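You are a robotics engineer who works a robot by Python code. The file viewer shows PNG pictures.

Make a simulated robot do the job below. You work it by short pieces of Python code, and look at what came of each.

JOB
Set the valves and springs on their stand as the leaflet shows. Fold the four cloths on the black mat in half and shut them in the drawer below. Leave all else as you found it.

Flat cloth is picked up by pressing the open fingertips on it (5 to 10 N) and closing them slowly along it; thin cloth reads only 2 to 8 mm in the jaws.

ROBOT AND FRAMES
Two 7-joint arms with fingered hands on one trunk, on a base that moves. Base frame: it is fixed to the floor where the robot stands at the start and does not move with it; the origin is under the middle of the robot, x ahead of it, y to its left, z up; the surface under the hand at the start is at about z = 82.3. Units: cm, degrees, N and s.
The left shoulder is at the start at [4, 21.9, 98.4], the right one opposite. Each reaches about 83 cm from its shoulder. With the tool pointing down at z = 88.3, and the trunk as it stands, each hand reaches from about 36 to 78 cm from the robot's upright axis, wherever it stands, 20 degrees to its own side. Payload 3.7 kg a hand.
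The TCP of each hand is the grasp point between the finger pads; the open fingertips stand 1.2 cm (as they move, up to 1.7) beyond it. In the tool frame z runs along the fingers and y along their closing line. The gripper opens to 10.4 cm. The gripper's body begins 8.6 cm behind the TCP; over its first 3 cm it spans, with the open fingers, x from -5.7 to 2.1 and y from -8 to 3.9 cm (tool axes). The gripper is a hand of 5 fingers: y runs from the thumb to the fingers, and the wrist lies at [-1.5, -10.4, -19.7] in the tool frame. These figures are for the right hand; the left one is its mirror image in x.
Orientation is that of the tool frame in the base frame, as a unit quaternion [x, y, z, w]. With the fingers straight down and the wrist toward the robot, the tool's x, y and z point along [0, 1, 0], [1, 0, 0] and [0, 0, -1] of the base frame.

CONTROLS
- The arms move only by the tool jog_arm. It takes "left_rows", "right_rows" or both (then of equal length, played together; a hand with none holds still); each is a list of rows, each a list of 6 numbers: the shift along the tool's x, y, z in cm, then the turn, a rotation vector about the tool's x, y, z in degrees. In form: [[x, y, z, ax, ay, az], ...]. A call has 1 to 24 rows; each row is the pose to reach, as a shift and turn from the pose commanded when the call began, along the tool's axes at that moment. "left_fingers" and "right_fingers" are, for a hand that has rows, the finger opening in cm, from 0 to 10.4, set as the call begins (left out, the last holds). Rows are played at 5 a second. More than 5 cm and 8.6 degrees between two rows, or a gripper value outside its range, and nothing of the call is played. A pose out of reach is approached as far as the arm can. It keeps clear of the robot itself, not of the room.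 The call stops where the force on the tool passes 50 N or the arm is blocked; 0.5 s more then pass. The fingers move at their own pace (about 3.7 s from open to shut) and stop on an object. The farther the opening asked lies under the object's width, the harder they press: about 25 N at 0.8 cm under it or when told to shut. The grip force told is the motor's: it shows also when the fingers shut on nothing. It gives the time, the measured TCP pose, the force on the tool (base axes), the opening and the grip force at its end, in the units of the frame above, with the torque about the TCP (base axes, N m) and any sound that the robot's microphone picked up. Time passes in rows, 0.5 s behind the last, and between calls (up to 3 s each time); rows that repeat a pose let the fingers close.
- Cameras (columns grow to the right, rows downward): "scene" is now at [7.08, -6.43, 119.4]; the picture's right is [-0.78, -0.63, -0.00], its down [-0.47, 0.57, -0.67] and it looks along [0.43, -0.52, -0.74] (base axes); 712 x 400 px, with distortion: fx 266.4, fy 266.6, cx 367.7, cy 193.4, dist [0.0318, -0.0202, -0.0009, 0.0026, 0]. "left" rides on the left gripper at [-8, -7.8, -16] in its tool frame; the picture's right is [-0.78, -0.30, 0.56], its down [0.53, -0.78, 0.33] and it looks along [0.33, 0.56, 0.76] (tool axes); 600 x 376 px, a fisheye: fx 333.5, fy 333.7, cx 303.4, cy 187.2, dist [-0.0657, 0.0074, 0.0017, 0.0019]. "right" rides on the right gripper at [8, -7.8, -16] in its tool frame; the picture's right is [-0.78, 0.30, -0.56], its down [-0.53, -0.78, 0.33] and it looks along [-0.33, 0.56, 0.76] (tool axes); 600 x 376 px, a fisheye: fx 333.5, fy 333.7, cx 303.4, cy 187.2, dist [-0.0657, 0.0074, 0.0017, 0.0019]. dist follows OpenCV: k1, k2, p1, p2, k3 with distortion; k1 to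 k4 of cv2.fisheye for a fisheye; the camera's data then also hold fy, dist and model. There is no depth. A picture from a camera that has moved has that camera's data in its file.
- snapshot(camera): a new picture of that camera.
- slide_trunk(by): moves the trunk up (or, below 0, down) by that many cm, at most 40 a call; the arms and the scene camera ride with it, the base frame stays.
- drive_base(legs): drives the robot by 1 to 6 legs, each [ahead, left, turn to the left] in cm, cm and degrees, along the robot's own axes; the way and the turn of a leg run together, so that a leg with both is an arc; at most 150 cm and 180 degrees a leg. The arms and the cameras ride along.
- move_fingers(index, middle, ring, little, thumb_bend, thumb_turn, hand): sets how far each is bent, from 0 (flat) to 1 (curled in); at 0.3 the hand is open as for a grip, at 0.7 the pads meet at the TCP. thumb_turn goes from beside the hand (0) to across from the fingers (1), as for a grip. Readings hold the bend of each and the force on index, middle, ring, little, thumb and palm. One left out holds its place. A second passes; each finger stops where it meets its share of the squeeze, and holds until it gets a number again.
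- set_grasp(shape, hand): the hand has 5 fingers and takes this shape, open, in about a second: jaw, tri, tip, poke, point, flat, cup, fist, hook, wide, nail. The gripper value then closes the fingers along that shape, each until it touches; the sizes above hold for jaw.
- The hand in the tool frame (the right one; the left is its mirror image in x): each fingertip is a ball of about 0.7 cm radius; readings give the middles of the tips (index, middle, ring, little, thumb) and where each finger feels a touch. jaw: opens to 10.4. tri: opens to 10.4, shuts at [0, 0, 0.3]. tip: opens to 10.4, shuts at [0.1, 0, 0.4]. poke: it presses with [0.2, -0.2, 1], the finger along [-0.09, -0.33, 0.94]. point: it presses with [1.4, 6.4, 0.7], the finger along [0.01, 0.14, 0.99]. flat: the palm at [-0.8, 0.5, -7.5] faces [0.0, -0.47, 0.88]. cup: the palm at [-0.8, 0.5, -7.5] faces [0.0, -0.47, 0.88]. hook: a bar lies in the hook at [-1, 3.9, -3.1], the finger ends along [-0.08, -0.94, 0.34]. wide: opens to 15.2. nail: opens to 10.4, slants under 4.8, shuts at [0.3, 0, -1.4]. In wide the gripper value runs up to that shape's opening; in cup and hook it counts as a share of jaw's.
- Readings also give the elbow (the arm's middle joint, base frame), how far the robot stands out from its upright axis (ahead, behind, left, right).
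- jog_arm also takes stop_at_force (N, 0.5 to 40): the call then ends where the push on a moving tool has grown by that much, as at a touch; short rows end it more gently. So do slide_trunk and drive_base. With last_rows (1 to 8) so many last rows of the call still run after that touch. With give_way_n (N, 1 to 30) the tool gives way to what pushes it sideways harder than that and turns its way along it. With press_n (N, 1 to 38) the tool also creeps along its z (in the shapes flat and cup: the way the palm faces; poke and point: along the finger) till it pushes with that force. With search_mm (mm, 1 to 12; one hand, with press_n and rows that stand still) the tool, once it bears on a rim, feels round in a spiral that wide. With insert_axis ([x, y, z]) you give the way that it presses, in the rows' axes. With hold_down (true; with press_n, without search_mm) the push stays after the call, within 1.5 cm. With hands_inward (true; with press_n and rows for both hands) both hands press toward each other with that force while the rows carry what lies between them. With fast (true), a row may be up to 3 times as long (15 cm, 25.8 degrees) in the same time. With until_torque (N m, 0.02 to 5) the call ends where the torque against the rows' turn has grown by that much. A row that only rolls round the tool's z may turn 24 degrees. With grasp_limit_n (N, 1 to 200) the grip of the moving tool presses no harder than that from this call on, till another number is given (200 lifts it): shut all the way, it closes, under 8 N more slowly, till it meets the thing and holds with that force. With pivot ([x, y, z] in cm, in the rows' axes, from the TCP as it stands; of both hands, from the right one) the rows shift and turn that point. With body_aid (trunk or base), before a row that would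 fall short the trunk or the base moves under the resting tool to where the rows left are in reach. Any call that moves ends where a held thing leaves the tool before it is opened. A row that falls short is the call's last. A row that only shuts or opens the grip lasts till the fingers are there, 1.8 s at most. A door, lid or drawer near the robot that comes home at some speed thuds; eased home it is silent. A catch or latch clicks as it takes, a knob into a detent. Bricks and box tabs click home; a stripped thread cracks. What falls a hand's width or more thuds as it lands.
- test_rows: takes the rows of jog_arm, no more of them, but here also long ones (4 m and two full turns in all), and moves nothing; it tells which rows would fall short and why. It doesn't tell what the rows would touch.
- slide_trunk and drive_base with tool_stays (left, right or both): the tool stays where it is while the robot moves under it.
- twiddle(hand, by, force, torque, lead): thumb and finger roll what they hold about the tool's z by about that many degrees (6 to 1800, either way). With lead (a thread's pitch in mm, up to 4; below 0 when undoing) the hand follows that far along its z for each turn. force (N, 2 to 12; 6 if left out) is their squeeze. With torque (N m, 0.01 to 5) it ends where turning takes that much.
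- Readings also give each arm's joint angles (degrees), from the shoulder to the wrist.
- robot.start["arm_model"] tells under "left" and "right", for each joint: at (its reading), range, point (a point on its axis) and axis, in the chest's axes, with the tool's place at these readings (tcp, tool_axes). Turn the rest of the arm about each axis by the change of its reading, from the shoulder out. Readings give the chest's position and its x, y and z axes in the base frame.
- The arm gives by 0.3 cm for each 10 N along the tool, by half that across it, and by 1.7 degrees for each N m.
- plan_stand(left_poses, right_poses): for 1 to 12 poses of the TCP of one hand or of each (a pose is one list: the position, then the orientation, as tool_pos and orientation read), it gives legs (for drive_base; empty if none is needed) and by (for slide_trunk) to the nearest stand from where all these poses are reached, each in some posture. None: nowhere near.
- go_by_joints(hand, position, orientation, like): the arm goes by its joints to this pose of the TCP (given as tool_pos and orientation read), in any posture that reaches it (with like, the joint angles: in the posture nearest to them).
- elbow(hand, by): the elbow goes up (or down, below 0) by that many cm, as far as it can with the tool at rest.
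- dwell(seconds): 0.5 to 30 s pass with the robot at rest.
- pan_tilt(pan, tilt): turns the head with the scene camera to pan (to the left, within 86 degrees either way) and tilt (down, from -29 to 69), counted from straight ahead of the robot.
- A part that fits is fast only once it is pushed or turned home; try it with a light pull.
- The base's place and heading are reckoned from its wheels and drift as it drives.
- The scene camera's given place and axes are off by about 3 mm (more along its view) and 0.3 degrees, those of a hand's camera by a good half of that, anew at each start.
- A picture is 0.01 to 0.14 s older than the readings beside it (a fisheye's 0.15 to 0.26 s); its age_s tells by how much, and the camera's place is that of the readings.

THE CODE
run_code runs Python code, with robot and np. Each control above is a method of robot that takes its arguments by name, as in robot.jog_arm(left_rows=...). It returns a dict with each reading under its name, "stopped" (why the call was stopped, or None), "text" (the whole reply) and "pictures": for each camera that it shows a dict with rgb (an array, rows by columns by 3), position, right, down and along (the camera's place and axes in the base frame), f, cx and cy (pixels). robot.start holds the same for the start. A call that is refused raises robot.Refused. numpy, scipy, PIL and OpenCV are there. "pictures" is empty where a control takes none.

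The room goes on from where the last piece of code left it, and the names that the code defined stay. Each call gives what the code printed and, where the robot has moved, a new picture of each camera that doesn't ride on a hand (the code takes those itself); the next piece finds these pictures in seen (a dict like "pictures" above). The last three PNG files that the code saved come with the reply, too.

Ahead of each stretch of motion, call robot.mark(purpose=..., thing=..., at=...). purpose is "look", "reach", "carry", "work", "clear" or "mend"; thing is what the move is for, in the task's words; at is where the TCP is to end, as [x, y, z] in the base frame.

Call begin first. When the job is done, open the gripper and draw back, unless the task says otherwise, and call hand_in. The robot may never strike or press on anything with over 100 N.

Request:
begin()

```text
The code runs in /workdir/runs/start0.
clock: 0.0
left_tool_pos: [58.77, -3.77, 99.89]
left_orientation: [0.709, 0.705, -0.001, -0.003]
left_ft_force: [0.0, 0.0, 0.0]
left_torque: [0.0, 0.0, 0.0]
left_opening: 10.35
left_grip_force: 0.1
left_shape: jaw
left_bend: [0.3, 0.3, 0.3, 0.3, 0.3, 0.97]
left_finger forces: [0.0, 0.0, 0.0, 0.0, 0.0, 0.0]
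left_fingertips: [[-0.6, 5.82, 0.31], [1.04, 5.93, 0.44], [2.71, 6.02, 0.02], [4.36, 5.77, -1.9], [-0.07, -5.9, 0.26]]
left_joint angles: [101.1, -0.6, -62.1, 60.6, 53.7, -99.0, 51.4]
left_elbow: [34.88, 19.8, 105.39]
right_tool_pos: [35.07, -49.88, 91.86]
right_orientation: [0.708, 0.706, 0.001, 0.003]
right_ft_force: [0.0, 0.0, 0.0]
right_torque: [0.0, 0.0, 0.0]
right_opening: 10.38
right_grip_force: 0.0
right_shape: jaw
right_bend: [0.3, 0.3, 0.3, 0.3, 0.3, 0.97]
right_finger forces: [0.1, 0.0, 0.0, 0.1, 0.0, 0.0]
right_fingertips: [[0.61, 5.8, 0.34], [-1.07, 5.91, 0.37], [-2.84, 5.87, 0.01], [-4.32, 5.67, -1.89], [0.05, -5.86, 0.19]]
right_joint angles: [43.7, 119.2, -37.1, 110.7, 111.3, -54.7, 2.5]
right_elbow: [-4.8, -50.19, 110.03]
trunk travel left (down, up): [-22.1, 25.0]
robot x, y, heading: [-0.1, 0.31, -0.2]
stands out: [66.0, 43.0, 28.0, 58.0]
chest position: [0.08, -0.24, 98.35]
chest axes: [[1.0, 0.0, -0.0007], [0.0, 1.0, 0.0024], [0.0007, -0.0024, 1.0]]
head pan, tilt: [-50.8, 47.5]
at 0 s; pictures: scene
```

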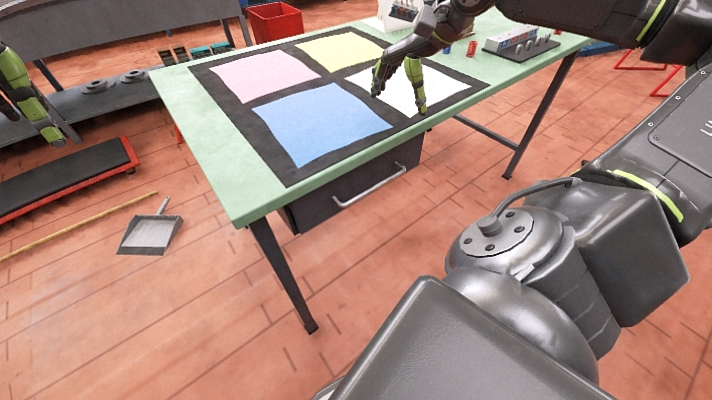

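```python
import json
from PIL import Image
def show(d, depth=0):
    for k,v in d.items():
        if k=='pictures':
            for c,p in v.items():
                print(c, {kk:(vv if kk!='rgb' else vv.shape) for kk,vv in p.items()})
        else:
            print(k, ':', v)
show(robot.start)
print([m for m in dir(robot) if not m.startswith('_')])
for c in ['scene','left','right']:
    r=robot.snapshot(camera=c)
    p=r['pictures'][c]
    print(c,{kk:(vv if kk!='rgb' else vv.shape) for kk,vv in p.items()})
    im=Image.fromarray(p['rgb']); im=im.resize((im.width*2,im.height*2),Image.LANCZOS); im.save(f'{c}.png')
```

```text
stopped : None
text : clock: 0.0
left_tool_pos: [58.77, -3.77, 99.89]
left_orientation: [0.709, 0.705, -0.001, -0.003]
left_ft_force: [0.0, 0.0, 0.0]
left_torque: [0.0, 0.0, 0.0]
left_opening: 10.35
left_grip_force: 0.1
left_shape: jaw
left_bend: [0.3, 0.3, 0.3, 0.3, 0.3, 0.97]
left_finger forces: [0.0, 0.0, 0.0, 0.0, 0.0, 0.0]
left_fingertips: [[-0.6, 5.82, 0.31], [1.04, 5.93, 0.44], [2.71, 6.02, 0.02], [4.36, 5.77, -1.9], [-0.07, -5.9, 0.26]]
left_joint angles: [101.1, -0.6, -62.1, 60.6, 53.7, -99.0, 51.4]
left_elbow: [34.88, 19.8, 105.39]
right_tool_pos: [35.07, -49.88, 91.86]
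right_orientation: [0.708, 0.706, 0.001, 0.003]
right_ft_force: [0.0, 0.0, 0.0]
right_torque: [0.0, 0.0, 0.0]
right_opening: 10.38
right_grip_force: 0.0
right_shape: jaw
right_bend: [0.3, 0.3, 0.3, 0.3, 0.3, 0.97]
right_finger forces: [0.1, 0.0, 0.0, 0.1, 0.0, 0.0]
right_fingertips: [[0.61, 5.8, 0.34], [-1.07, 5.91, 0.37], [-2.84, 5.87, 0.01], [-4.32, 5.67, -1.89], [0.05, -5.86, 0.19]]
right_joint angles: [43.7, 119.2, -37.1, 110.7, 111.3, -54.7, 2.5]
right_elbow: [-4.8, -50.19, 110.03]
trunk travel left (down, up): [-22.1, 25.0]
robot x, y, heading: [-0.1, 0.31, -0.2]
stands out: [66.0, 43.0, 28.0, 58.0]
chest position: [0.08, -0.24, 98.35]
chest axes: [[1.0, 0.0, -0.0007], [0.0, 1.0, 0.0024], [0.0007, -0.0024, 1.0]]
head pan, tilt: [-50.8, 47.5]
clock : 0.0
left_tool_pos : [58.77, -3.77, 99.89]
left_orientation : [0.709, 0.705, -0.001, -0.003]
left_ft_force : [0.0, 0.0, 0.0]
left_torque : [0.0, 0.0, 0.0]
left_opening : 10.35
left_grip_force : 0.1
left_shape : jaw
left_bend : [0.3, 0.3, 0.3, 0.3, 0.3, 0.97]
left_finger forces : [0.0, 0.0, 0.0, 0.0, 0.0, 0.0]
left_fingertips : [[-0.6, 5.82, 0.31], [1.04, 5.93, 0.44], [2.71, 6.02, 0.02], [4.36, 5.77, -1.9], [-0.07, -5.9, 0.26]]
left_joint angles : [101.1, -0.6, -62.1, 60.6, 53.7, -99.0, 51.4]
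left_elbow : [34.88, 19.8, 105.39]
right_tool_pos : [35.07, -49.88, 91.86]
right_orientation : [0.708, 0.706, 0.001, 0.003]
right_ft_force : [0.0, 0.0, 0.0]
right_torque : [0.0, 0.0, 0.0]
right_opening : 10.38
right_grip_force : 0.0
right_shape : jaw
right_bend : [0.3, 0.3, 0.3, 0.3, 0.3, 0.97]
right_finger forces : [0.1, 0.0, 0.0, 0.1, 0.0, 0.0]
right_fingertips : [[0.61, 5.8, 0.34], [-1.07, 5.91, 0.37], [-2.84, 5.87, 0.01], [-4.32, 5.67, -1.89], [0.05, -5.86, 0.19]]
right_joint angles : [43.7, 119.2, -37.1, 110.7, 111.3, -54.7, 2.5]
right_elbow : [-4.8, -50.19, 110.03]
trunk travel left (down, up) : [-22.1, 25.0]
robot x, y, heading : [-0.1, 0.31, -0.2]
stands out : [66.0, 43.0, 28.0, 58.0]
chest position : [0.08, -0.24, 98.35]
chest axes : [[1.0, 0.0, -0.0007], [0.0, 1.0, 0.0024], [0.0007, -0.0024, 1.0]]
head pan, tilt : [-50.8, 47.5]
scene {'position': array([  7.08,  -6.43, 119.4 ]), 'right': array([-0.7751, -0.6318, -0.001 ]), 'down': array([-0.4662,  0.573 , -0.6741]), 'along': array([ 0.4265, -0.522 , -0.7386]), 'f': 266.4, 'cx': 367.7, 'cy': 193.4, 'fy': 266.6, 'dist': array([ 0.0318, -0.0202, -0.0009,  0.0026,  0.    ]), 'model': 'radial', 'age_s': 0.03, 'rgb': (400, 712, 3)}
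right {'position': array([ 27.21, -41.85, 107.79]), 'right': array([ 0.2918, -0.7767,  0.5583]), 'down': array([-0.7754, -0.5339, -0.3373]), 'along': array([ 0.56  , -0.3344, -0.7579]), 'f': 333.5, 'cx': 303.4, 'cy': 187.2, 'fy': 333.7, 'dist': array([-0.0657,  0.0074,  0.0017,  0.0019]), 'model': 'fisheye', 'age_s': 0.236, 'rgb': (376, 600, 3)}
left {'position': array([ 50.94, -11.8 , 115.9 ]), 'right': array([-0.3017, -0.7718, -0.5597]), 'down': array([-0.7759,  0.5399, -0.3263]), 'along': array([ 0.5541,  0.3359, -0.7617]), 'f': 333.5, 'cx': 303.4, 'cy': 187.2, 'fy': 333.7, 'dist': array([-0.0657,  0.0074,  0.0017,  0.0019]), 'model': 'fisheye', 'age_s': 0.222, 'rgb': (376, 600, 3)}
arm_model : {'left': {'at': [101.11, -0.59, -62.12, 60.56, 53.68, -98.99, 51.41], 'range': [[-66.0, 170.0], [-23.0, 147.0], [-147.0, 147.0], [2.0, 144.0], [-164.0, 164.0], [-115.0, 115.0], [-172.0, 172.0]], 'point': [[3.94, 15.3, 0.03], [3.94, 22.15, 0.01], [13.27, 22.06, 1.85], [34.86, 20.07, 7.06], [40.37, 13.67, 11.58], [48.25, -1.73, 21.44], [51.55, -1.75, 17.03]], 'axis': [[0.0, -1.0, 0.0024], [-0.1934, 0.0023, 0.9811], [-0.9811, 0.0098, -0.1934], [0.1662, -0.4696, -0.8671], [-0.3958, 0.7736, -0.4948], [-0.6293, -0.6209, -0.4674], [-0.5988, 0.004, 0.8009]], 'slides': [False, False, False, False, False, False, False], 'tcp': [58.62, -3.3, 1.67], 'tool_axes': [[0.0053, 1.0, -0.001], [1.0, -0.0053, -0.0037], [-0.0037, -0.001, -1.0]]}, 'right': {'at': [43.69, 119.23, -37.11, 110.73, 111.26, -54.67, 2.49], 'range': [[-66.0, 170.0], [-23.0, 147.0], [-147.0, 147.0], [2.0, 144.0], [-164.0, 164.0], [-115.0, 115.0], [-172.0, 172.0]], 'point': [[3.94, -14.83, 0.1], [3.94, -21.68, 0.11], [0.72, -29.98, 3.49], [-4.89, -49.92, 11.72], [4.5, -51.45, 12.83], [24.39, -50.78, 13.52], [27.73, -50.82, 9.15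]], 'axis': [[0.0, -1.0, 0.0024], [-0.7227, -0.0016, -0.6912], [-0.3375, -0.8718, 0.355], [-0.0451, 0.3916, 0.919], [0.9988, 0.0335, 0.0347], [0.0324, -0.9989, 0.0327], [0.6068, -0.0064, -0.7948]], 'slides': [False, False, False, False, False, False, False], 'tcp': [34.96, -49.43, -6.15], 'tool_axes': [[0.0022, 1.0, -0.0063], [1.0, -0.0021, 0.0063], [0.0062, -0.0063, -1.0]]}}
['Refused', 'start']
scene {'position': array([  7.08,  -6.43, 119.4 ]), 'right': array([-0.7751, -0.6318, -0.001 ]), 'down': array([-0.4662,  0.573 , -0.6741]), 'along': array([ 0.4265, -0.522 , -0.7386]), 'f': 266.4, 'cx': 367.7, 'cy': 193.4, 'fy': 266.6, 'dist': array([ 0.0318, -0.0202, -0.0009,  0.0026,  0.    ]), 'model': 'radial', 'age_s': 0.03, 'rgb': (400, 712, 3)}
left {'position': array([ 50.94, -11.8 , 115.9 ]), 'right': array([-0.3017, -0.7718, -0.5597]), 'down': array([-0.7759,  0.5399, -0.3263]), 'along': array([ 0.5541,  0.3359, -0.7617]), 'f': 333.5, 'cx': 303.4, 'cy': 187.2, 'fy': 333.7, 'dist': array([-0.0657,  0.0074,  0.0017,  0.0019]), 'model': 'fisheye', 'age_s': 0.222, 'rgb': (376, 600, 3)}
right {'position': array([ 27.21, -41.85, 107.79]), 'right': array([ 0.2918, -0.7767,  0.5583]), 'down': array([-0.7754, -0.5339, -0.3373]), 'along': array([ 0.56  , -0.3344, -0.7579]), 'f': 333.5, 'cx': 303.4, 'cy': 187.2, 'fy': 333.7, 'dist': array([-0.0657,  0.0074,  0.0017,  0.0019]), 'model': 'fisheye', 'age_s': 0.236, 'rgb': (376, 600, 3)}
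at 0 s; pictures: scene.png, left.png, right.png
```

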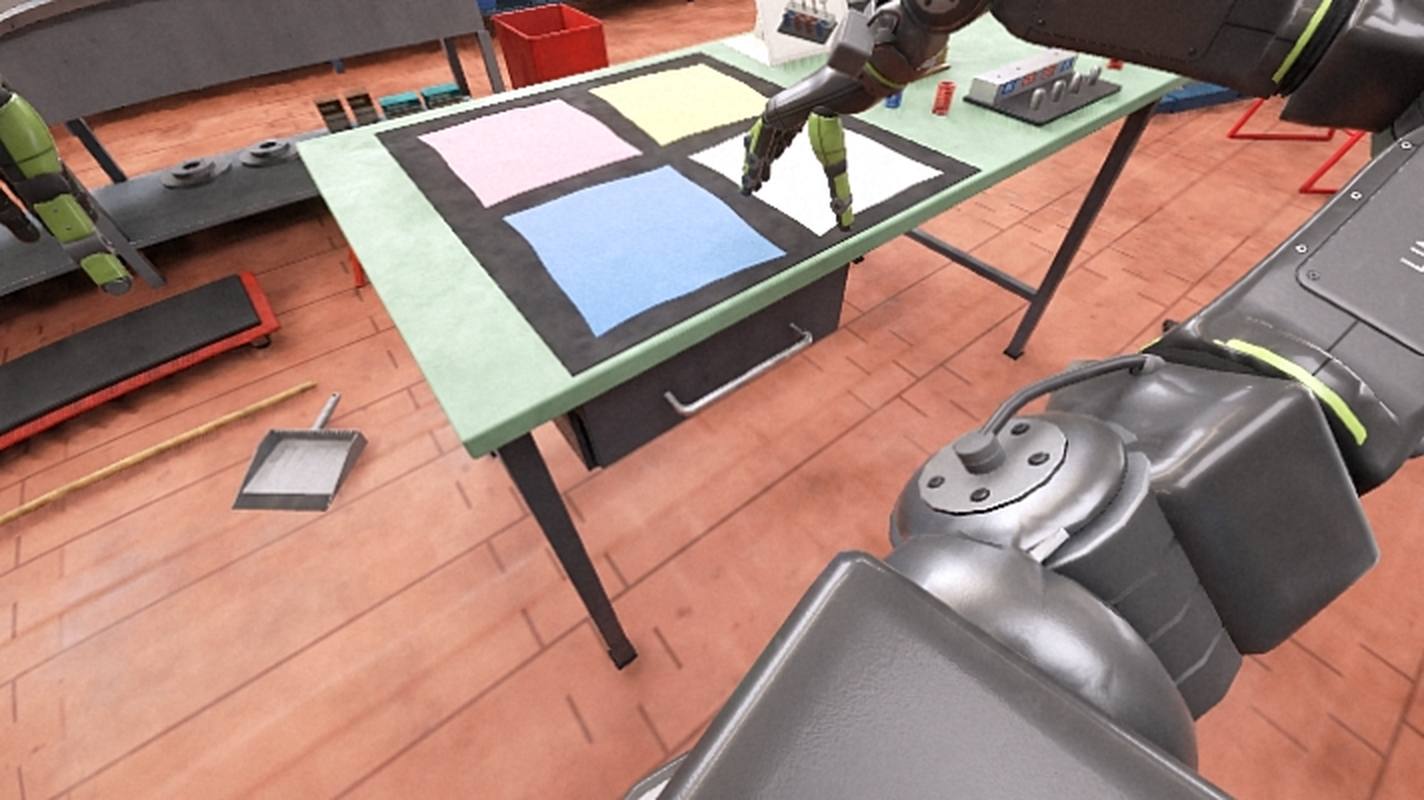

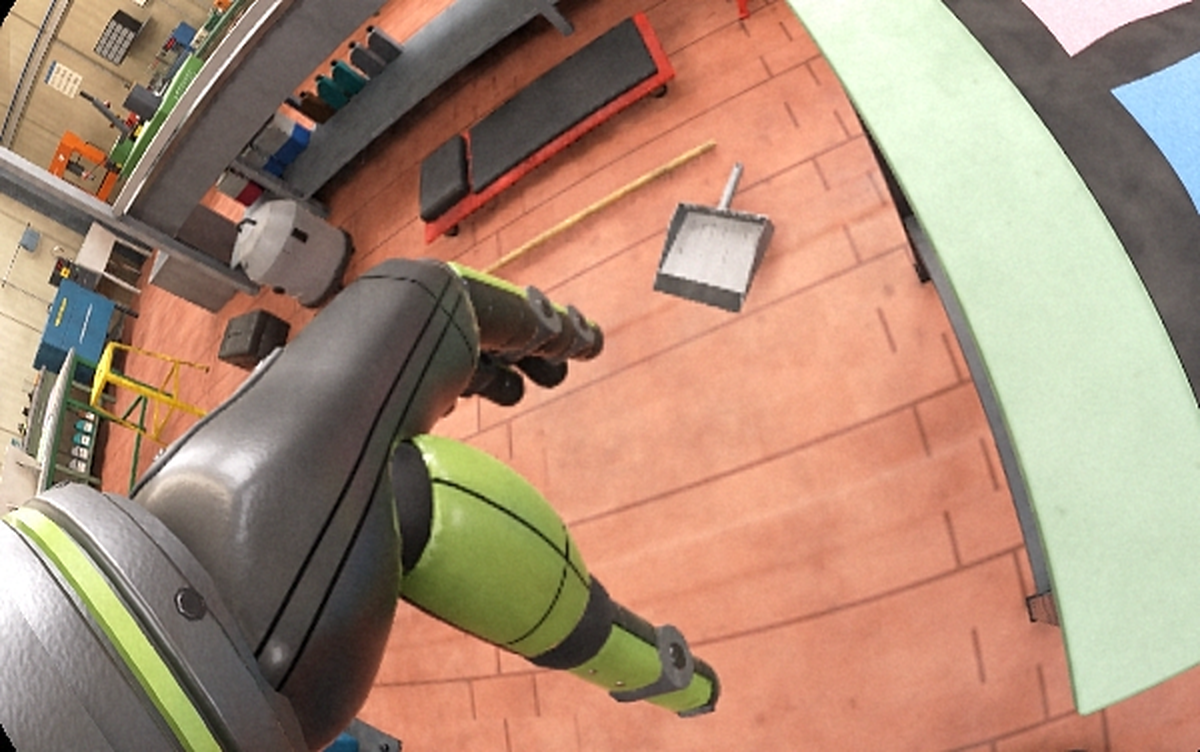

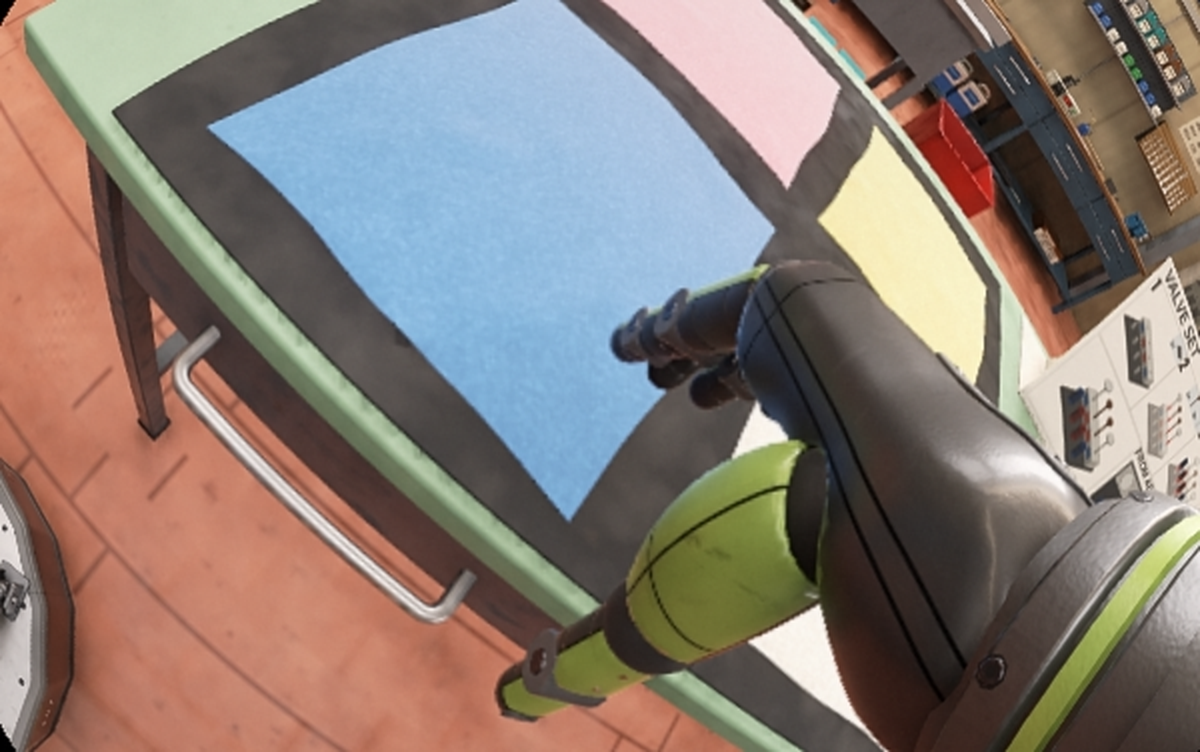

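```python
import cv2
from scipy.spatial.transform import Rotation as Rot, Slerp
np.set_printoptions(precision=2, suppress=True, linewidth=150)
def Kmat(p): return np.array([[p['f'],0,p['cx']],[0,p['fy'],p['cy']],[0,0,1.]])
def Rcam(p): return np.array([p['right'],p['down'],p['along']],float).T
def rays(p,uv):
    uv=np.array(uv,float).reshape(-1,1,2)
    if p['model']=='fisheye':
        xy=(uv.reshape(-1,2)-[p['cx'],p['cy']])/[p['f'],p['fy']]
        td=np.linalg.norm(xy,axis=1); th=td.copy(); k=p['dist']
        for i in range(20):
            f=th*(1+k[0]*th**2+k[1]*th**4+k[2]*th**6+k[3]*th**8)-td
            df=1+3*k[0]*th**2+5*k[1]*th**4+7*k[2]*th**6+9*k[3]*th**8
            th-=f/df
        d=np.c_[xy/np.maximum(td,1e-9)[:,None]*np.sin(th)[:,None],np.cos(th)]
    else:
        n=cv2.undistortPointsIter(uv,Kmat(p),np.array(p['dist'],float),None,None,(cv2.TERM_CRITERIA_COUNT|cv2.TERM_CRITERIA_EPS,50,1e-9)).reshape(-1,2)
        d=np.c_[n,np.ones(len(n))]
    d=d@Rcam(p).T
    return d/np.linalg.norm(d,axis=1)[:,None]
def onz(p,uv,z):
    d=rays(p,uv); o=np.array(p['position'])
    return o+d*((z-o[2])/d[:,2])[:,None]
def proj(p,P):
    P=np.array(P,float).reshape(-1,3); c=(P-p['position'])@Rcam(p)
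    if p['model']=='fisheye':
        r=np.hypot(c[:,0],c[:,1]); th=np.arctan2(r,c[:,2]); k=p['dist']
        td=th*(1+k[0]*th**2+k[1]*th**4+k[2]*th**6+k[3]*th**8)
        return np.c_[c[:,0]/np.maximum(r,1e-9)*td*p['f']+p['cx'],c[:,1]/np.maximum(r,1e-9)*td*p['fy']+p['cy']]
    x=c[:,0]/c[:,2]; y=c[:,1]/c[:,2]; k1,k2,p1,p2,k3=p['dist']; r2=x*x+y*y
    s=1+k1*r2+k2*r2**2+k3*r2**3
    xd=x*s+2*p1*x*y+p2*(r2+2*x*x); yd=y*s+p1*(r2+2*y*y)+2*p2*x*y
    out=np.c_[xd*p['f']+p['cx'],yd*p['fy']+p['cy']]
    out[(c[:,2]<=0)|(r2>3.2)]=-1e4
    return out
def tri(obs):
    A=np.zeros((3,3)); b=np.zeros(3)
    for p,uv in obs:
        d=rays(p,uv)[0]; M=np.eye(3)-np.outer(d,d); A+=M; b+=M@np.array(p['position'])
    X=np.linalg.solve(A,b)
    return X,[np.round(proj(p,X)[0]-uv,1) for p,uv in obs]
def snap(c): return robot.snapshot(camera=c)['pictures'][c]
def save(p,name,box=None,s=2,grid=None):
    im=Image.fromarray(p['rgb'] if isinstance(p,dict) else p)
    if box is None: box=(0,0,im.width,im.height)
    im=im.crop(box); im=im.resize((int(im.width*s),int(im.height*s)),Image.BICUBIC)
    if grid:
        from PIL import ImageDraw
        d=ImageDraw.Draw(im)
        for u in range((box[0]//grid+1)*grid,box[2],grid):
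            x=(u-box[0]+.5)*s; d.line([(x,0),(x,8)],fill=(255,255,0)); d.text((x+2,8),str(u),fill=(255,255,0))
        for v in range((box[1]//grid+1)*grid,box[3],grid):
            y=(v-box[1]+.5)*s; d.line([(0,y),(8,y)],fill=(255,255,0)); d.text((10,y-5),str(v),fill=(255,255,0))
    im.save(name)
def ortho(p,x0,x1,y0,y1,z,res=10):
    # picture: up=+x, left=+y
    xs=np.arange(x1,x0,-1/res); ys=np.arange(y1,y0,-1/res)
    X,Y=np.meshgrid(xs,ys,indexing='ij')
    uv=proj(p,np.c_[X.ravel(),Y.ravel(),np.full(X.size,z)]).astype(np.float32)
    return cv2.remap(p['rgb'],uv[:,0].reshape(X.shape),uv[:,1].reshape(X.shape),cv2.INTER_CUBIC)
S0=snap('scene'); R0=snap('right'); L0=snap('left')
pts={'table nl':(236,222),'table fl':(149,72),'mat nl':(286,188),'mat fl':(187,66),'mat nr':(490,85),'mat fr':(351,26),
'blue nl':(299,168),'blue nr':(392,127),'blue fr':(334,82),'blue fl':(251,108),'stand n':(520,63),'stand l':(482,49),'stand r':(561,44),'table nr':(592,39),'red':(472,57),'bluespr':(447,54),'leaflet':(385,32)}
for k,v in pts.items(): print(k,onz(S0,v,82.3)[0])
print(tri([(S0,(299,168)),(R0,(104,63))]),tri([(S0,(392,127)),(R0,(285,260))]),tri([(S0,(334,82)),(R0,(387,115))]))
print('handle',tri([(S0,(342,206)),(R0,(89,187))]),tri([(S0,(404,169)),(R0,(217,309))]))
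save(ortho(S0,20,120,-170,0,82.3,7),'o.png',s=1)
save(S0,'a.png',(360,0,600,100),6,20)
save(R0,'b.png',(490,110,600,270),6,20)
```

```text
table nl [ 41.82 -13.26  82.3 ]
table fl [115.54 -29.05  82.3 ]
mat nl [ 41.56 -23.83  82.3 ]
mat fl [110.52 -38.93  82.3 ]
mat nr [ 27.89 -88.64  82.3 ]
mat fr [  95.85 -103.68   82.3 ]
blue nl [ 43.98 -29.19  82.3 ]
blue nr [ 37.72 -53.29  82.3 ]
blue fr [ 65.2  -61.48  82.3 ]
blue fl [ 71.76 -36.8   82.3 ]
stand n [  26.36 -109.56   82.3 ]
stand l [  41.16 -113.57   82.3 ]
stand r [  20.34 -136.     82.3 ]
table nr [  12.48 -149.09   82.3 ]
red [  40.87 -104.63   82.3 ]
bluespr [  48.88 -101.77   82.3 ]
leaflet [  79.81 -106.7    82.3 ]
(array([ 44.54, -29.34,  82.14]), [array([-1.1, -1. ]), array([-1.3,  2.8])]) (array([ 38.47, -54.34,  81.45]), [array([-0.2, -0.1]), array([-0. ,  0.5])]) (array([ 65.33, -61.5 ,  82.44]), [array([-0.3, -0.6]), array([-0.8,  1. ])])
handle (array([ 37.33, -33.62,  71.08]), [array([-0.7, -0.3]), array([-0.3,  1.5])]) (array([ 33.01, -53.29,  71.28]), [array([-0.4, -0.1]), array([0.1, 0.9])])
at 0 s; pictures: o.png, a.png, b.png
```

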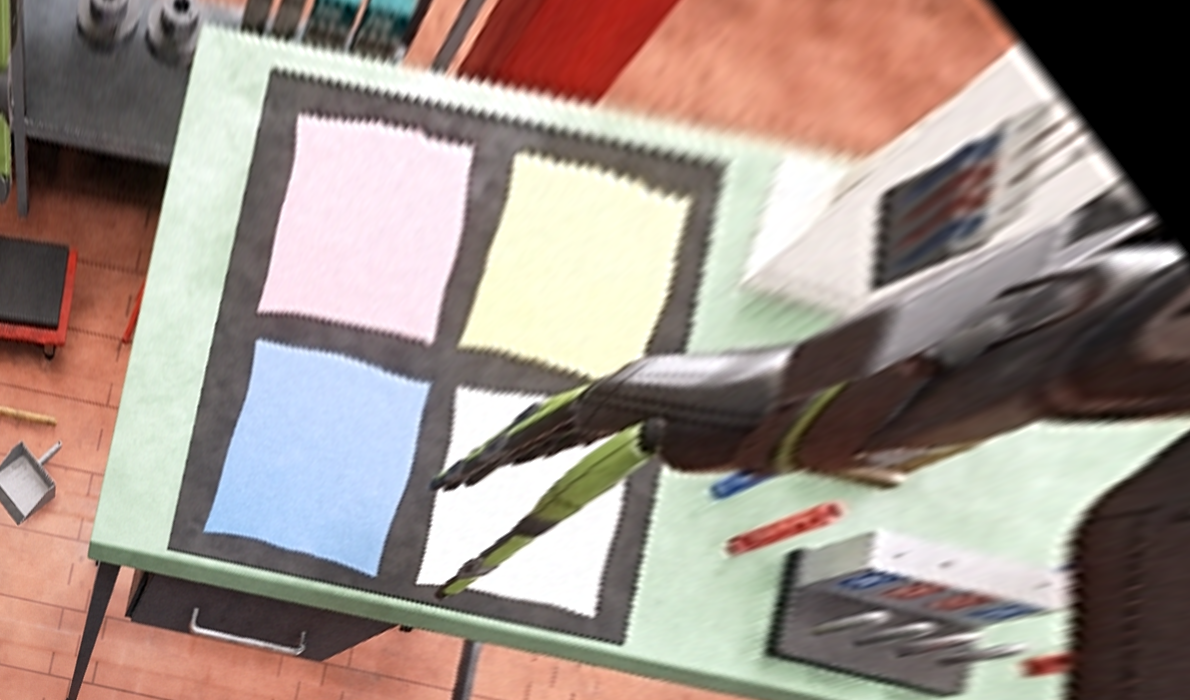

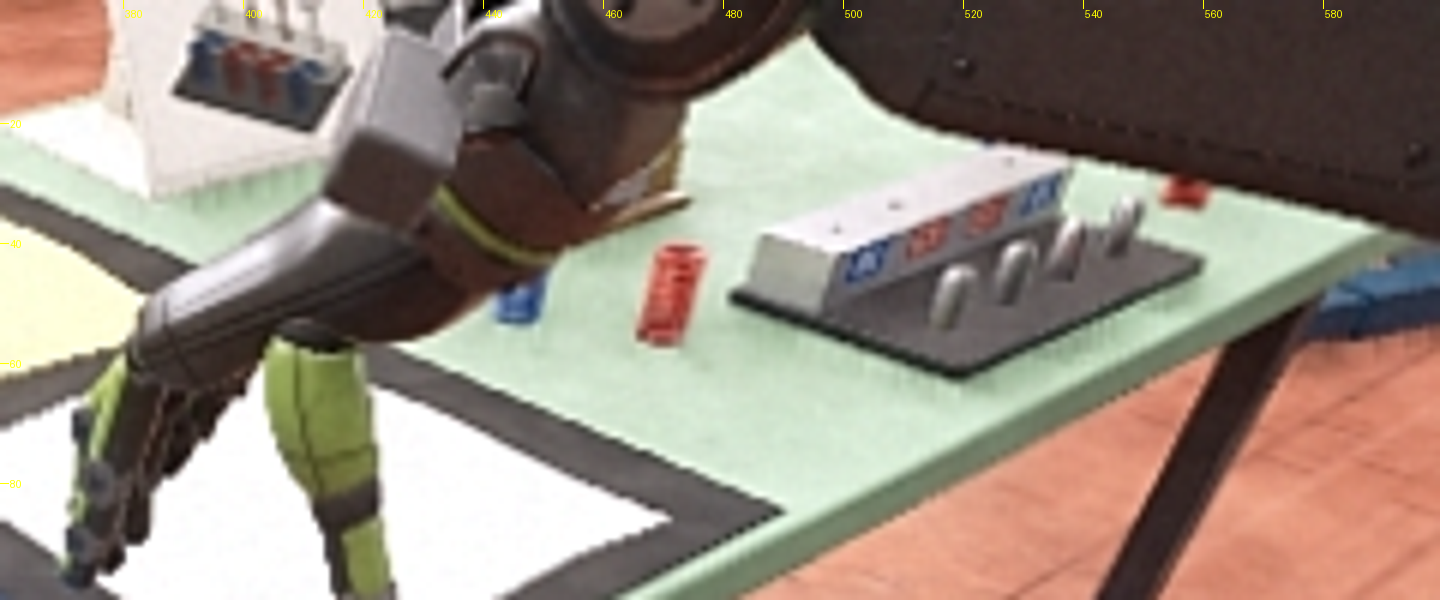

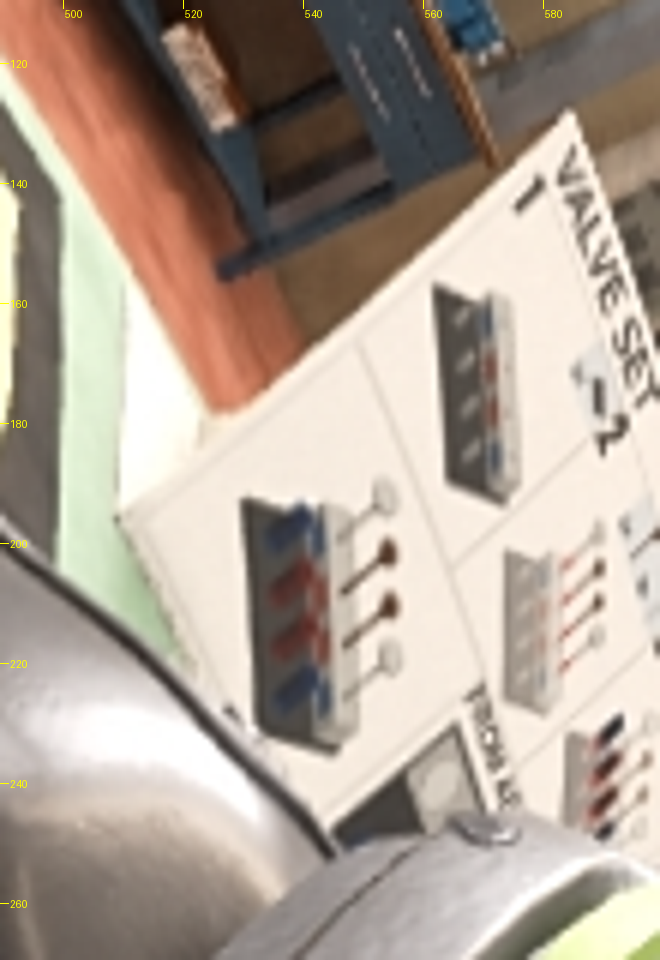

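```python
AM=robot.start['arm_model']
ST=dict(robot.start)
def upd(r):
    global ST
    for k,v in r.items():
        if k not in('pictures',): ST[k]=v
    return r
def fk(hand,q,chest=None,axes=None,full=False):
    m=AM[hand]; R=np.eye(3); t=np.zeros(3); pts=[]; axs=[]
    for i in range(7):
        a=np.array(m['axis'][i]); a=a/np.linalg.norm(a); p=np.array(m['point'][i])
        pts.append(R@p+t); axs.append(R@a)
        Ri=Rot.from_rotvec(a*np.radians(q[i]-m['at'][i])).as_matrix()
        t=t+R@(p-Ri@p); R=R@Ri
    P=R@np.array(m['tcp'])+t; T=R@np.array(m['tool_axes']).T
    C=np.array(ST['chest axes'] if axes is None else axes).T; c=np.array(ST['chest position'] if chest is None else chest)
    if full: return C@P+c, C@T, np.array(pts)@C.T+c, np.array(axs)@C.T
    return C@P+c, C@T
for h in ['left','right']:
    print(h,fk(h,ST[h+'_joint angles'],full=True))
def ik(hand,P,Rm,q0,chest=None,axes=None,w=0.02,qref=None):
    from scipy.optimize import least_squares
    rg=np.array(AM[hand]['range']); qref=np.array(q0 if qref is None else qref,float)
    def f(q):
        p,T=fk(hand,q,chest,axes)
        return np.r_[p-P,np.degrees(Rot.from_matrix(T@Rm.T).as_rotvec())*0.5,w*(q-qref)*0.1]
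    s=least_squares(f,np.clip(q0,rg[:,0]+2.1,rg[:,1]-2.1),bounds=(rg[:,0]+2,rg[:,1]-2))
    return s.x,np.linalg.norm(s.fun[:6])
def pose(h): return np.array(ST[h+'_tool_pos'],float),Rot.from_quat(ST[h+'_orientation']).as_matrix()
R_DOWN=np.array([[0,1,0],[1,0,0],[0,0,-1.]]).T
def Rz(a): return Rot.from_euler('z',a,degrees=True).as_matrix()
def Ry(a): return Rot.from_euler('y',a,degrees=True).as_matrix()
def Rx(a): return Rot.from_euler('x',a,degrees=True).as_matrix()
def brief(r,hs=('left','right')):
    print('t',r.get('clock'),'stopped',r.get('stopped'))
    for h in hs:
        print(' ',h,r[h+'_tool_pos'],r[h+'_orientation'],'F',r[h+'_ft_force'],'T',r[h+'_torque'],'open',r[h+'_opening'],'grip',r[h+'_grip_force'],'ff',r[h+'_finger forces'],'q',r[h+'_joint angles'],'elb',r[h+'_elbow'])
    known=set(robot.start.keys())
    for l in r['text'].split('\n'):
        if l.split(':')[0] not in known: print('  >',l)
print(robot.plan_stand(right_poses=[[105,-45,84,0.707,0.707,0,0]]))
```

```text
left (array([58.68, -3.57, 99.97]), array([[ 0.01,  1.  , -0.  ],
       [ 1.  , -0.01,  0.  ],
       [ 0.  , -0.  , -1.  ]]), array([[  4.02,  15.06,  98.41],
       [  4.02,  21.91,  98.41],
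       [ 13.35,  21.81, 100.24],
       [ 34.95,  19.81, 105.43],
       [ 40.45,  13.39, 109.93],
       [ 48.33,  -2.04, 119.75],
       [ 51.62,  -2.05, 115.34]]), array([[ 0.  , -1.  ,  0.  ],
       [-0.19, -0.  ,  0.98],
       [-0.98,  0.01, -0.19],
       [ 0.17, -0.47, -0.87],
       [-0.4 ,  0.78, -0.49],
       [-0.63, -0.62, -0.47],
       [-0.6 ,  0.  ,  0.8 ]]))
right (array([ 35.04, -49.64,  92.06]), array([[ 0.  ,  1.  ,  0.01],
       [ 1.  , -0.  , -0.  ],
       [-0.  ,  0.01, -1.  ]]), array([[  4.02, -15.07,  98.41],
       [  4.02, -21.92,  98.41],
       [  0.8 , -30.23, 101.76],
       [ -4.79, -50.2 , 109.94],
       [  4.6 , -51.73, 111.05],
       [ 24.49, -51.06, 111.73],
       [ 27.82, -51.09, 107.36]]), array([[ 0.  , -1.  ,  0.  ],
       [-0.72,  0.  , -0.69],
       [-0.34, -0.87,  0.35],
       [-0.04,  0.39,  0.92],
       [ 1.  ,  0.03,  0.03],
       [ 0.03, -1.  ,  0.03],
       [ 0.61, -0.  , -0.8 ]]))
{'stopped': None, 'text': 'legs: [[67.5, 15.0, 0.0]]\nby: 0.0', 'legs': [[67.5, 15.0, 0.0]], 'by': 0.0, 'pictures': {}}
at 0 s; pictures: scene
```

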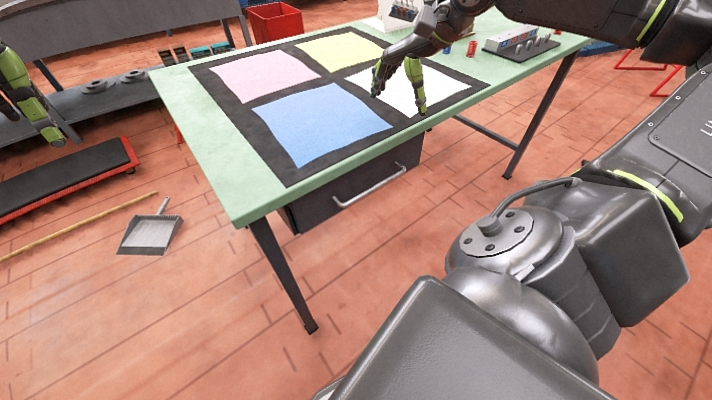

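```python
def interp_path(P0,R0_,wps,step=3.0,astep=6.0,n=None):
    # wps: list of (P,R); returns evenly timed poses
    Ps=[np.array(P0,float)]+[np.array(w[0],float) for w in wps]
    Rs=[R0_]+[w[1] for w in wps]
    out=[]
    for i in range(len(wps)):
        d=np.linalg.norm(Ps[i+1]-Ps[i]); a=np.degrees(Rot.from_matrix(Rs[i+1]@Rs[i].T).magnitude())
        st=wps[i][2] if len(wps[i])>2 else step
        k=max(1,int(np.ceil(max(d/st,a/astep)-1e-6))) if n is None else n[i]
        sl=Slerp([0,1],Rot.from_matrix([Rs[i],Rs[i+1]]))
        for j in range(1,k+1):
            out.append((Ps[i]+(Ps[i+1]-Ps[i])*j/k,sl(j/k).as_matrix()))
    return out
def torows(P0,R0_,poses):
    return [[round(float(x),3) for x in np.r_[R0_.T@(P-P0),np.degrees(Rot.from_matrix(R0_.T@R).as_rotvec())]] for P,R in poses]
def mkrows(h,wps,step=3.0,astep=6.0,n=None,start=None):
    P0,R0_=pose(h) if start is None else start
    return torows(P0,R0_,interp_path(P0,R0_,wps,step,astep,n))
def jog(**kw):
    r=upd(robot.jog_arm(**kw)); brief(r,[h for h in('left','right') if h+'_rows' in kw]); return r
def go(h,wps,step=3.0,astep=6.0,n=None,fingers=None,hold=0,start=None,**kw):
    rows=mkrows(h,wps,step,astep,n,start); rows+= [rows[-1]]*hold
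    kw[h+'_rows']=rows
    if fingers is not None: kw[h+'_fingers']=fingers
    return jog(**kw)
lr=mkrows('left',[([46,28,102],R_DOWN)],n=[10]); rr=mkrows('right',[([40,-42,100],R_DOWN),([46,-28,102],R_DOWN)],n=[5,5])
print(robot.test_rows(left_rows=lr,right_rows=rr)['text'])
robot.mark(purpose='reach',thing='valves and springs',at=[46,-28,102])
r=jog(left_rows=lr,right_rows=rr)
robot.mark(purpose='look',thing='stand and the way to it',at=[46,-28,102])
r=upd(robot.pan_tilt(pan=-75,tilt=40))
```

```text
every row is in reach
left fingertips at the last pose, as now bent (base frame): [[51.7, 27.5, 101.8], [51.8, 29.2, 101.7], [51.9, 30.9, 102.1], [51.6, 32.4, 104.0], [40.0, 28.1, 101.9]]
right fingertips at the last pose, as now bent (base frame): [[51.7, -27.3, 101.8], [51.8, -29.0, 101.7], [51.8, -30.7, 102.1], [51.6, -32.2, 104.0], [40.0, -27.9, 101.9]]
t 3.1 stopped None
  left [45.89, 28.17, 102.05] [0.706, 0.708, 0.001, 0.001] F [0.0, 0.0, -0.1] T [0.0, -0.01, 0.0] open 10.38 grip 0.1 ff [0.1, 0.0, 0.0, 0.0, 0.0, 0.0] q [102.0, 57.7, -57.7, 106.2, 80.0, -103.7, 43.6] elb [21.71, 47.8, 103.31]
  right [45.95, -27.84, 102.14] [0.707, 0.707, 0.001, 0.001] F [0.0, -0.2, -0.2] T [0.04, -0.02, 0.02] open 10.38 grip 0.0 ff [0.0, 0.0, 0.0, 0.0, 0.0, 0.1] q [-10.0, 135.1, 29.0, 106.2, 114.2, -58.2, 38.4] elb [9.7, -43.6, 120.9]
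  > left joints allow a turn about the tool's z of: [110.0, -120.0]
  > right joints allow a turn about the tool's z of: [80.0, -120.0]
at 4 s; pictures: scene
```

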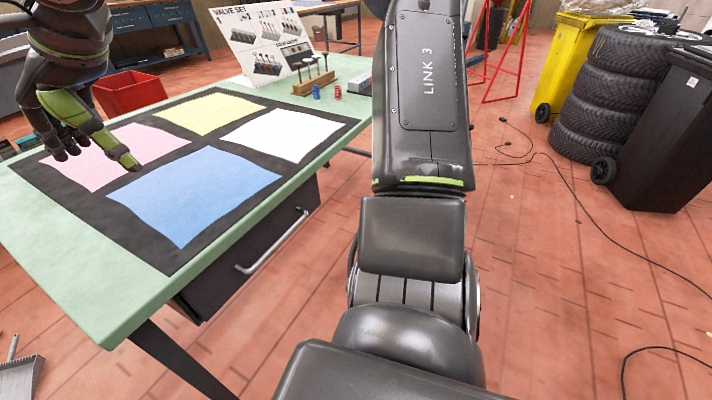

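```python
S1=seen['scene']
TH=-12.2
def uv_(P,th=None):
    P=np.array(P,float); return P@Rz(TH if th is None else th)
for k,v in {'bin wheel':(603,184),'bin c':(628,211),'bin c2':(677,213),'tire':(585,164),'tire2':(552,148),'cable':(590,215),'cable2':(712,305),'cable3':(622,380),'cable4':(530,160),'cable5':(480,164),'cable6':(555,165),'cable7':(650,262),'red':(485,103)}.items():
    P=onz(S1,v,0)[0]; print(k,P,uv_(P))
save(S1,'a.png',(200,0,380,110),7,20)
for k,v in {'rack':(301,96),'blue':(316,99),'red':(338,98),'leaf':(255,88),'leaf2':(327,71)}.items():
    P=onz(S1,v,82.3)[0]; print(k,P,uv_(P))
save(ortho(S1,20,120,-170,0,82.3,7),'o.png',s=1)
```

```text
bin wheel [-119.29 -200.88    0.  ] [ -74.15 -221.55    0.  ]
bin c [-124.02 -173.04    0.  ] [ -84.65 -195.34    0.  ]
bin c2 [-153.88 -179.03   -0.  ] [-112.57 -207.5    -0.  ]
tire [-115.45 -226.53    0.  ] [ -64.97 -245.81    0.  ]
tire2 [ -96.53 -247.17   -0.  ] [ -42.11 -261.99   -0.  ]
cable [ -99.39 -162.67    0.  ] [ -62.77 -180.      0.  ]
cable2 [-135.58 -109.73    0.  ] [-109.33 -135.91    0.  ]
cable3 [-80.62 -64.95   0.  ] [-65.07 -80.52   0.  ]
cable4 [ -75.  -221.9   -0. ] [ -26.41 -232.74   -0.  ]
cable5 [ -35.91 -205.59    0.  ] [   8.35 -208.54    0.  ]
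cable6 [ -92.47 -219.     -0.  ] [ -44.1 -233.6   -0. ]
cable7 [-117.93 -130.81    0.  ] [ -87.63 -152.78    0.  ]
red [ -47.23 -339.23    0.  ] [  25.52 -341.55    0.  ]
rack [  56.68 -102.42   82.3 ] [ 77.04 -88.13  82.3 ]
blue [  49.78 -101.1    82.3 ] [ 70.02 -88.29  82.3 ]
red [  42.02 -104.29   82.3 ] [ 63.11 -93.05  82.3 ]
leaf [  79.02 -105.52   82.3 ] [ 99.53 -86.44  82.3 ]
leaf2 [  59.14 -135.92   82.3 ] [  86.53 -120.35   82.3 ]
at 4 s; pictures: a.png, o.png
```

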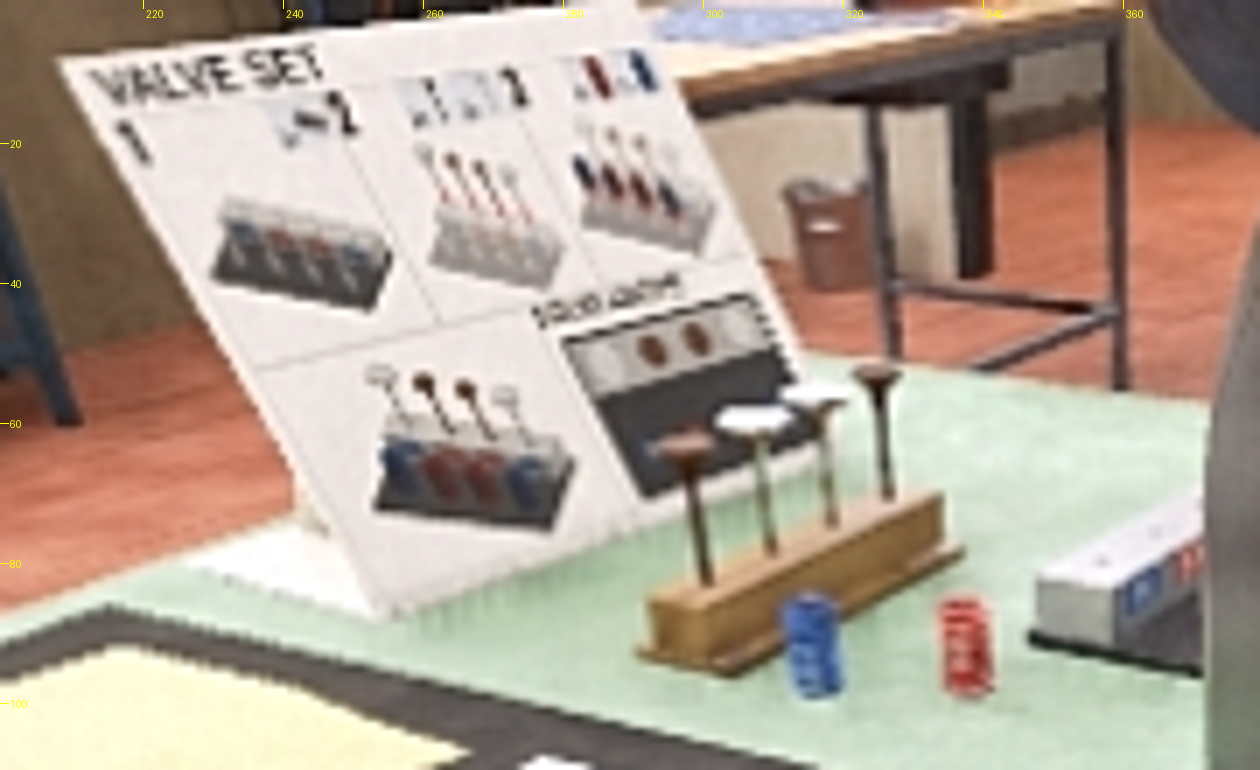

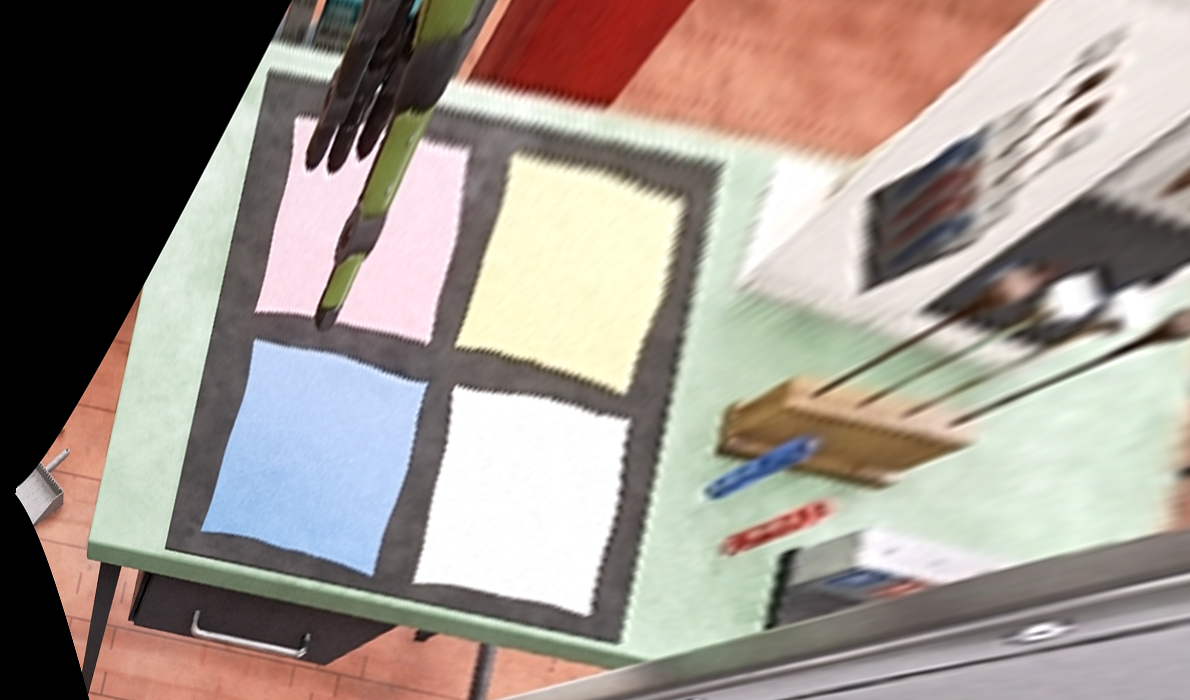

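```python
def leg_to(x,y,h):
    x0,y0,h0=ST['robot x, y, heading']; dh=h-h0
    d=Rz(-(h0+dh/2))[:2,:2]@np.array([x-x0,y-y0])
    s=np.sinc(np.radians(dh/2)/np.pi)
    return [round(float(d[0]/s),2),round(float(d[1]/s),2),round(float(dh),2)]
def xy_(u,v,z=0): return Rz(TH)@np.array([u,v,z],float)
T=xy_(8,-106); lg=leg_to(T[0],T[1],TH); print(lg)
robot.mark(purpose='reach',thing='valves and springs',at=list(xy_(54,-134,102)))
r=upd(robot.drive_base(legs=[lg])); brief(r); print(r['robot x, y, heading'],r['stands out'])
r=upd(robot.pan_tilt(pan=0,tilt=30))
S2=snap('scene'); save(S2,'a.png',(180,40,560,330),4,20)
R2=snap('right'); L2=snap('left'); save(R2,'b.png'); save(L2,'c.png')
```

```text
[-3.0, -106.75, -12.0]
t 10.1 stopped None
  left [36.8, -86.33, 102.05] [0.77, 0.638, 0.001, 0.001] F [-0.1, 0.1, -0.2] T [-0.02, -0.03, 0.0] open 10.38 grip 0.1 ff [0.0, 0.0, 0.0, 0.0, 0.0, 0.0] q [102.1, 57.7, -57.7, 106.2, 80.0, -103.8, 43.7] elb [16.78, -62.5, 103.3]
  right [26.23, -141.38, 102.16] [0.772, 0.636, 0.001, 0.001] F [0.1, -0.1, 0.2] T [0.02, 0.01, 0.02] open 10.38 grip 0.1 ff [0.0, 0.1, 0.0, 0.1, 0.0, 0.0] q [-9.9, 135.0, 29.0, 106.2, 114.2, -58.3, 38.3] elb [-12.29, -150.02, 120.9]
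[-13.96, -105.55, -11.0] [54.0, 43.0, 56.0, 52.0]
at 12 s; pictures: scene, a.png, b.png, c.png
```

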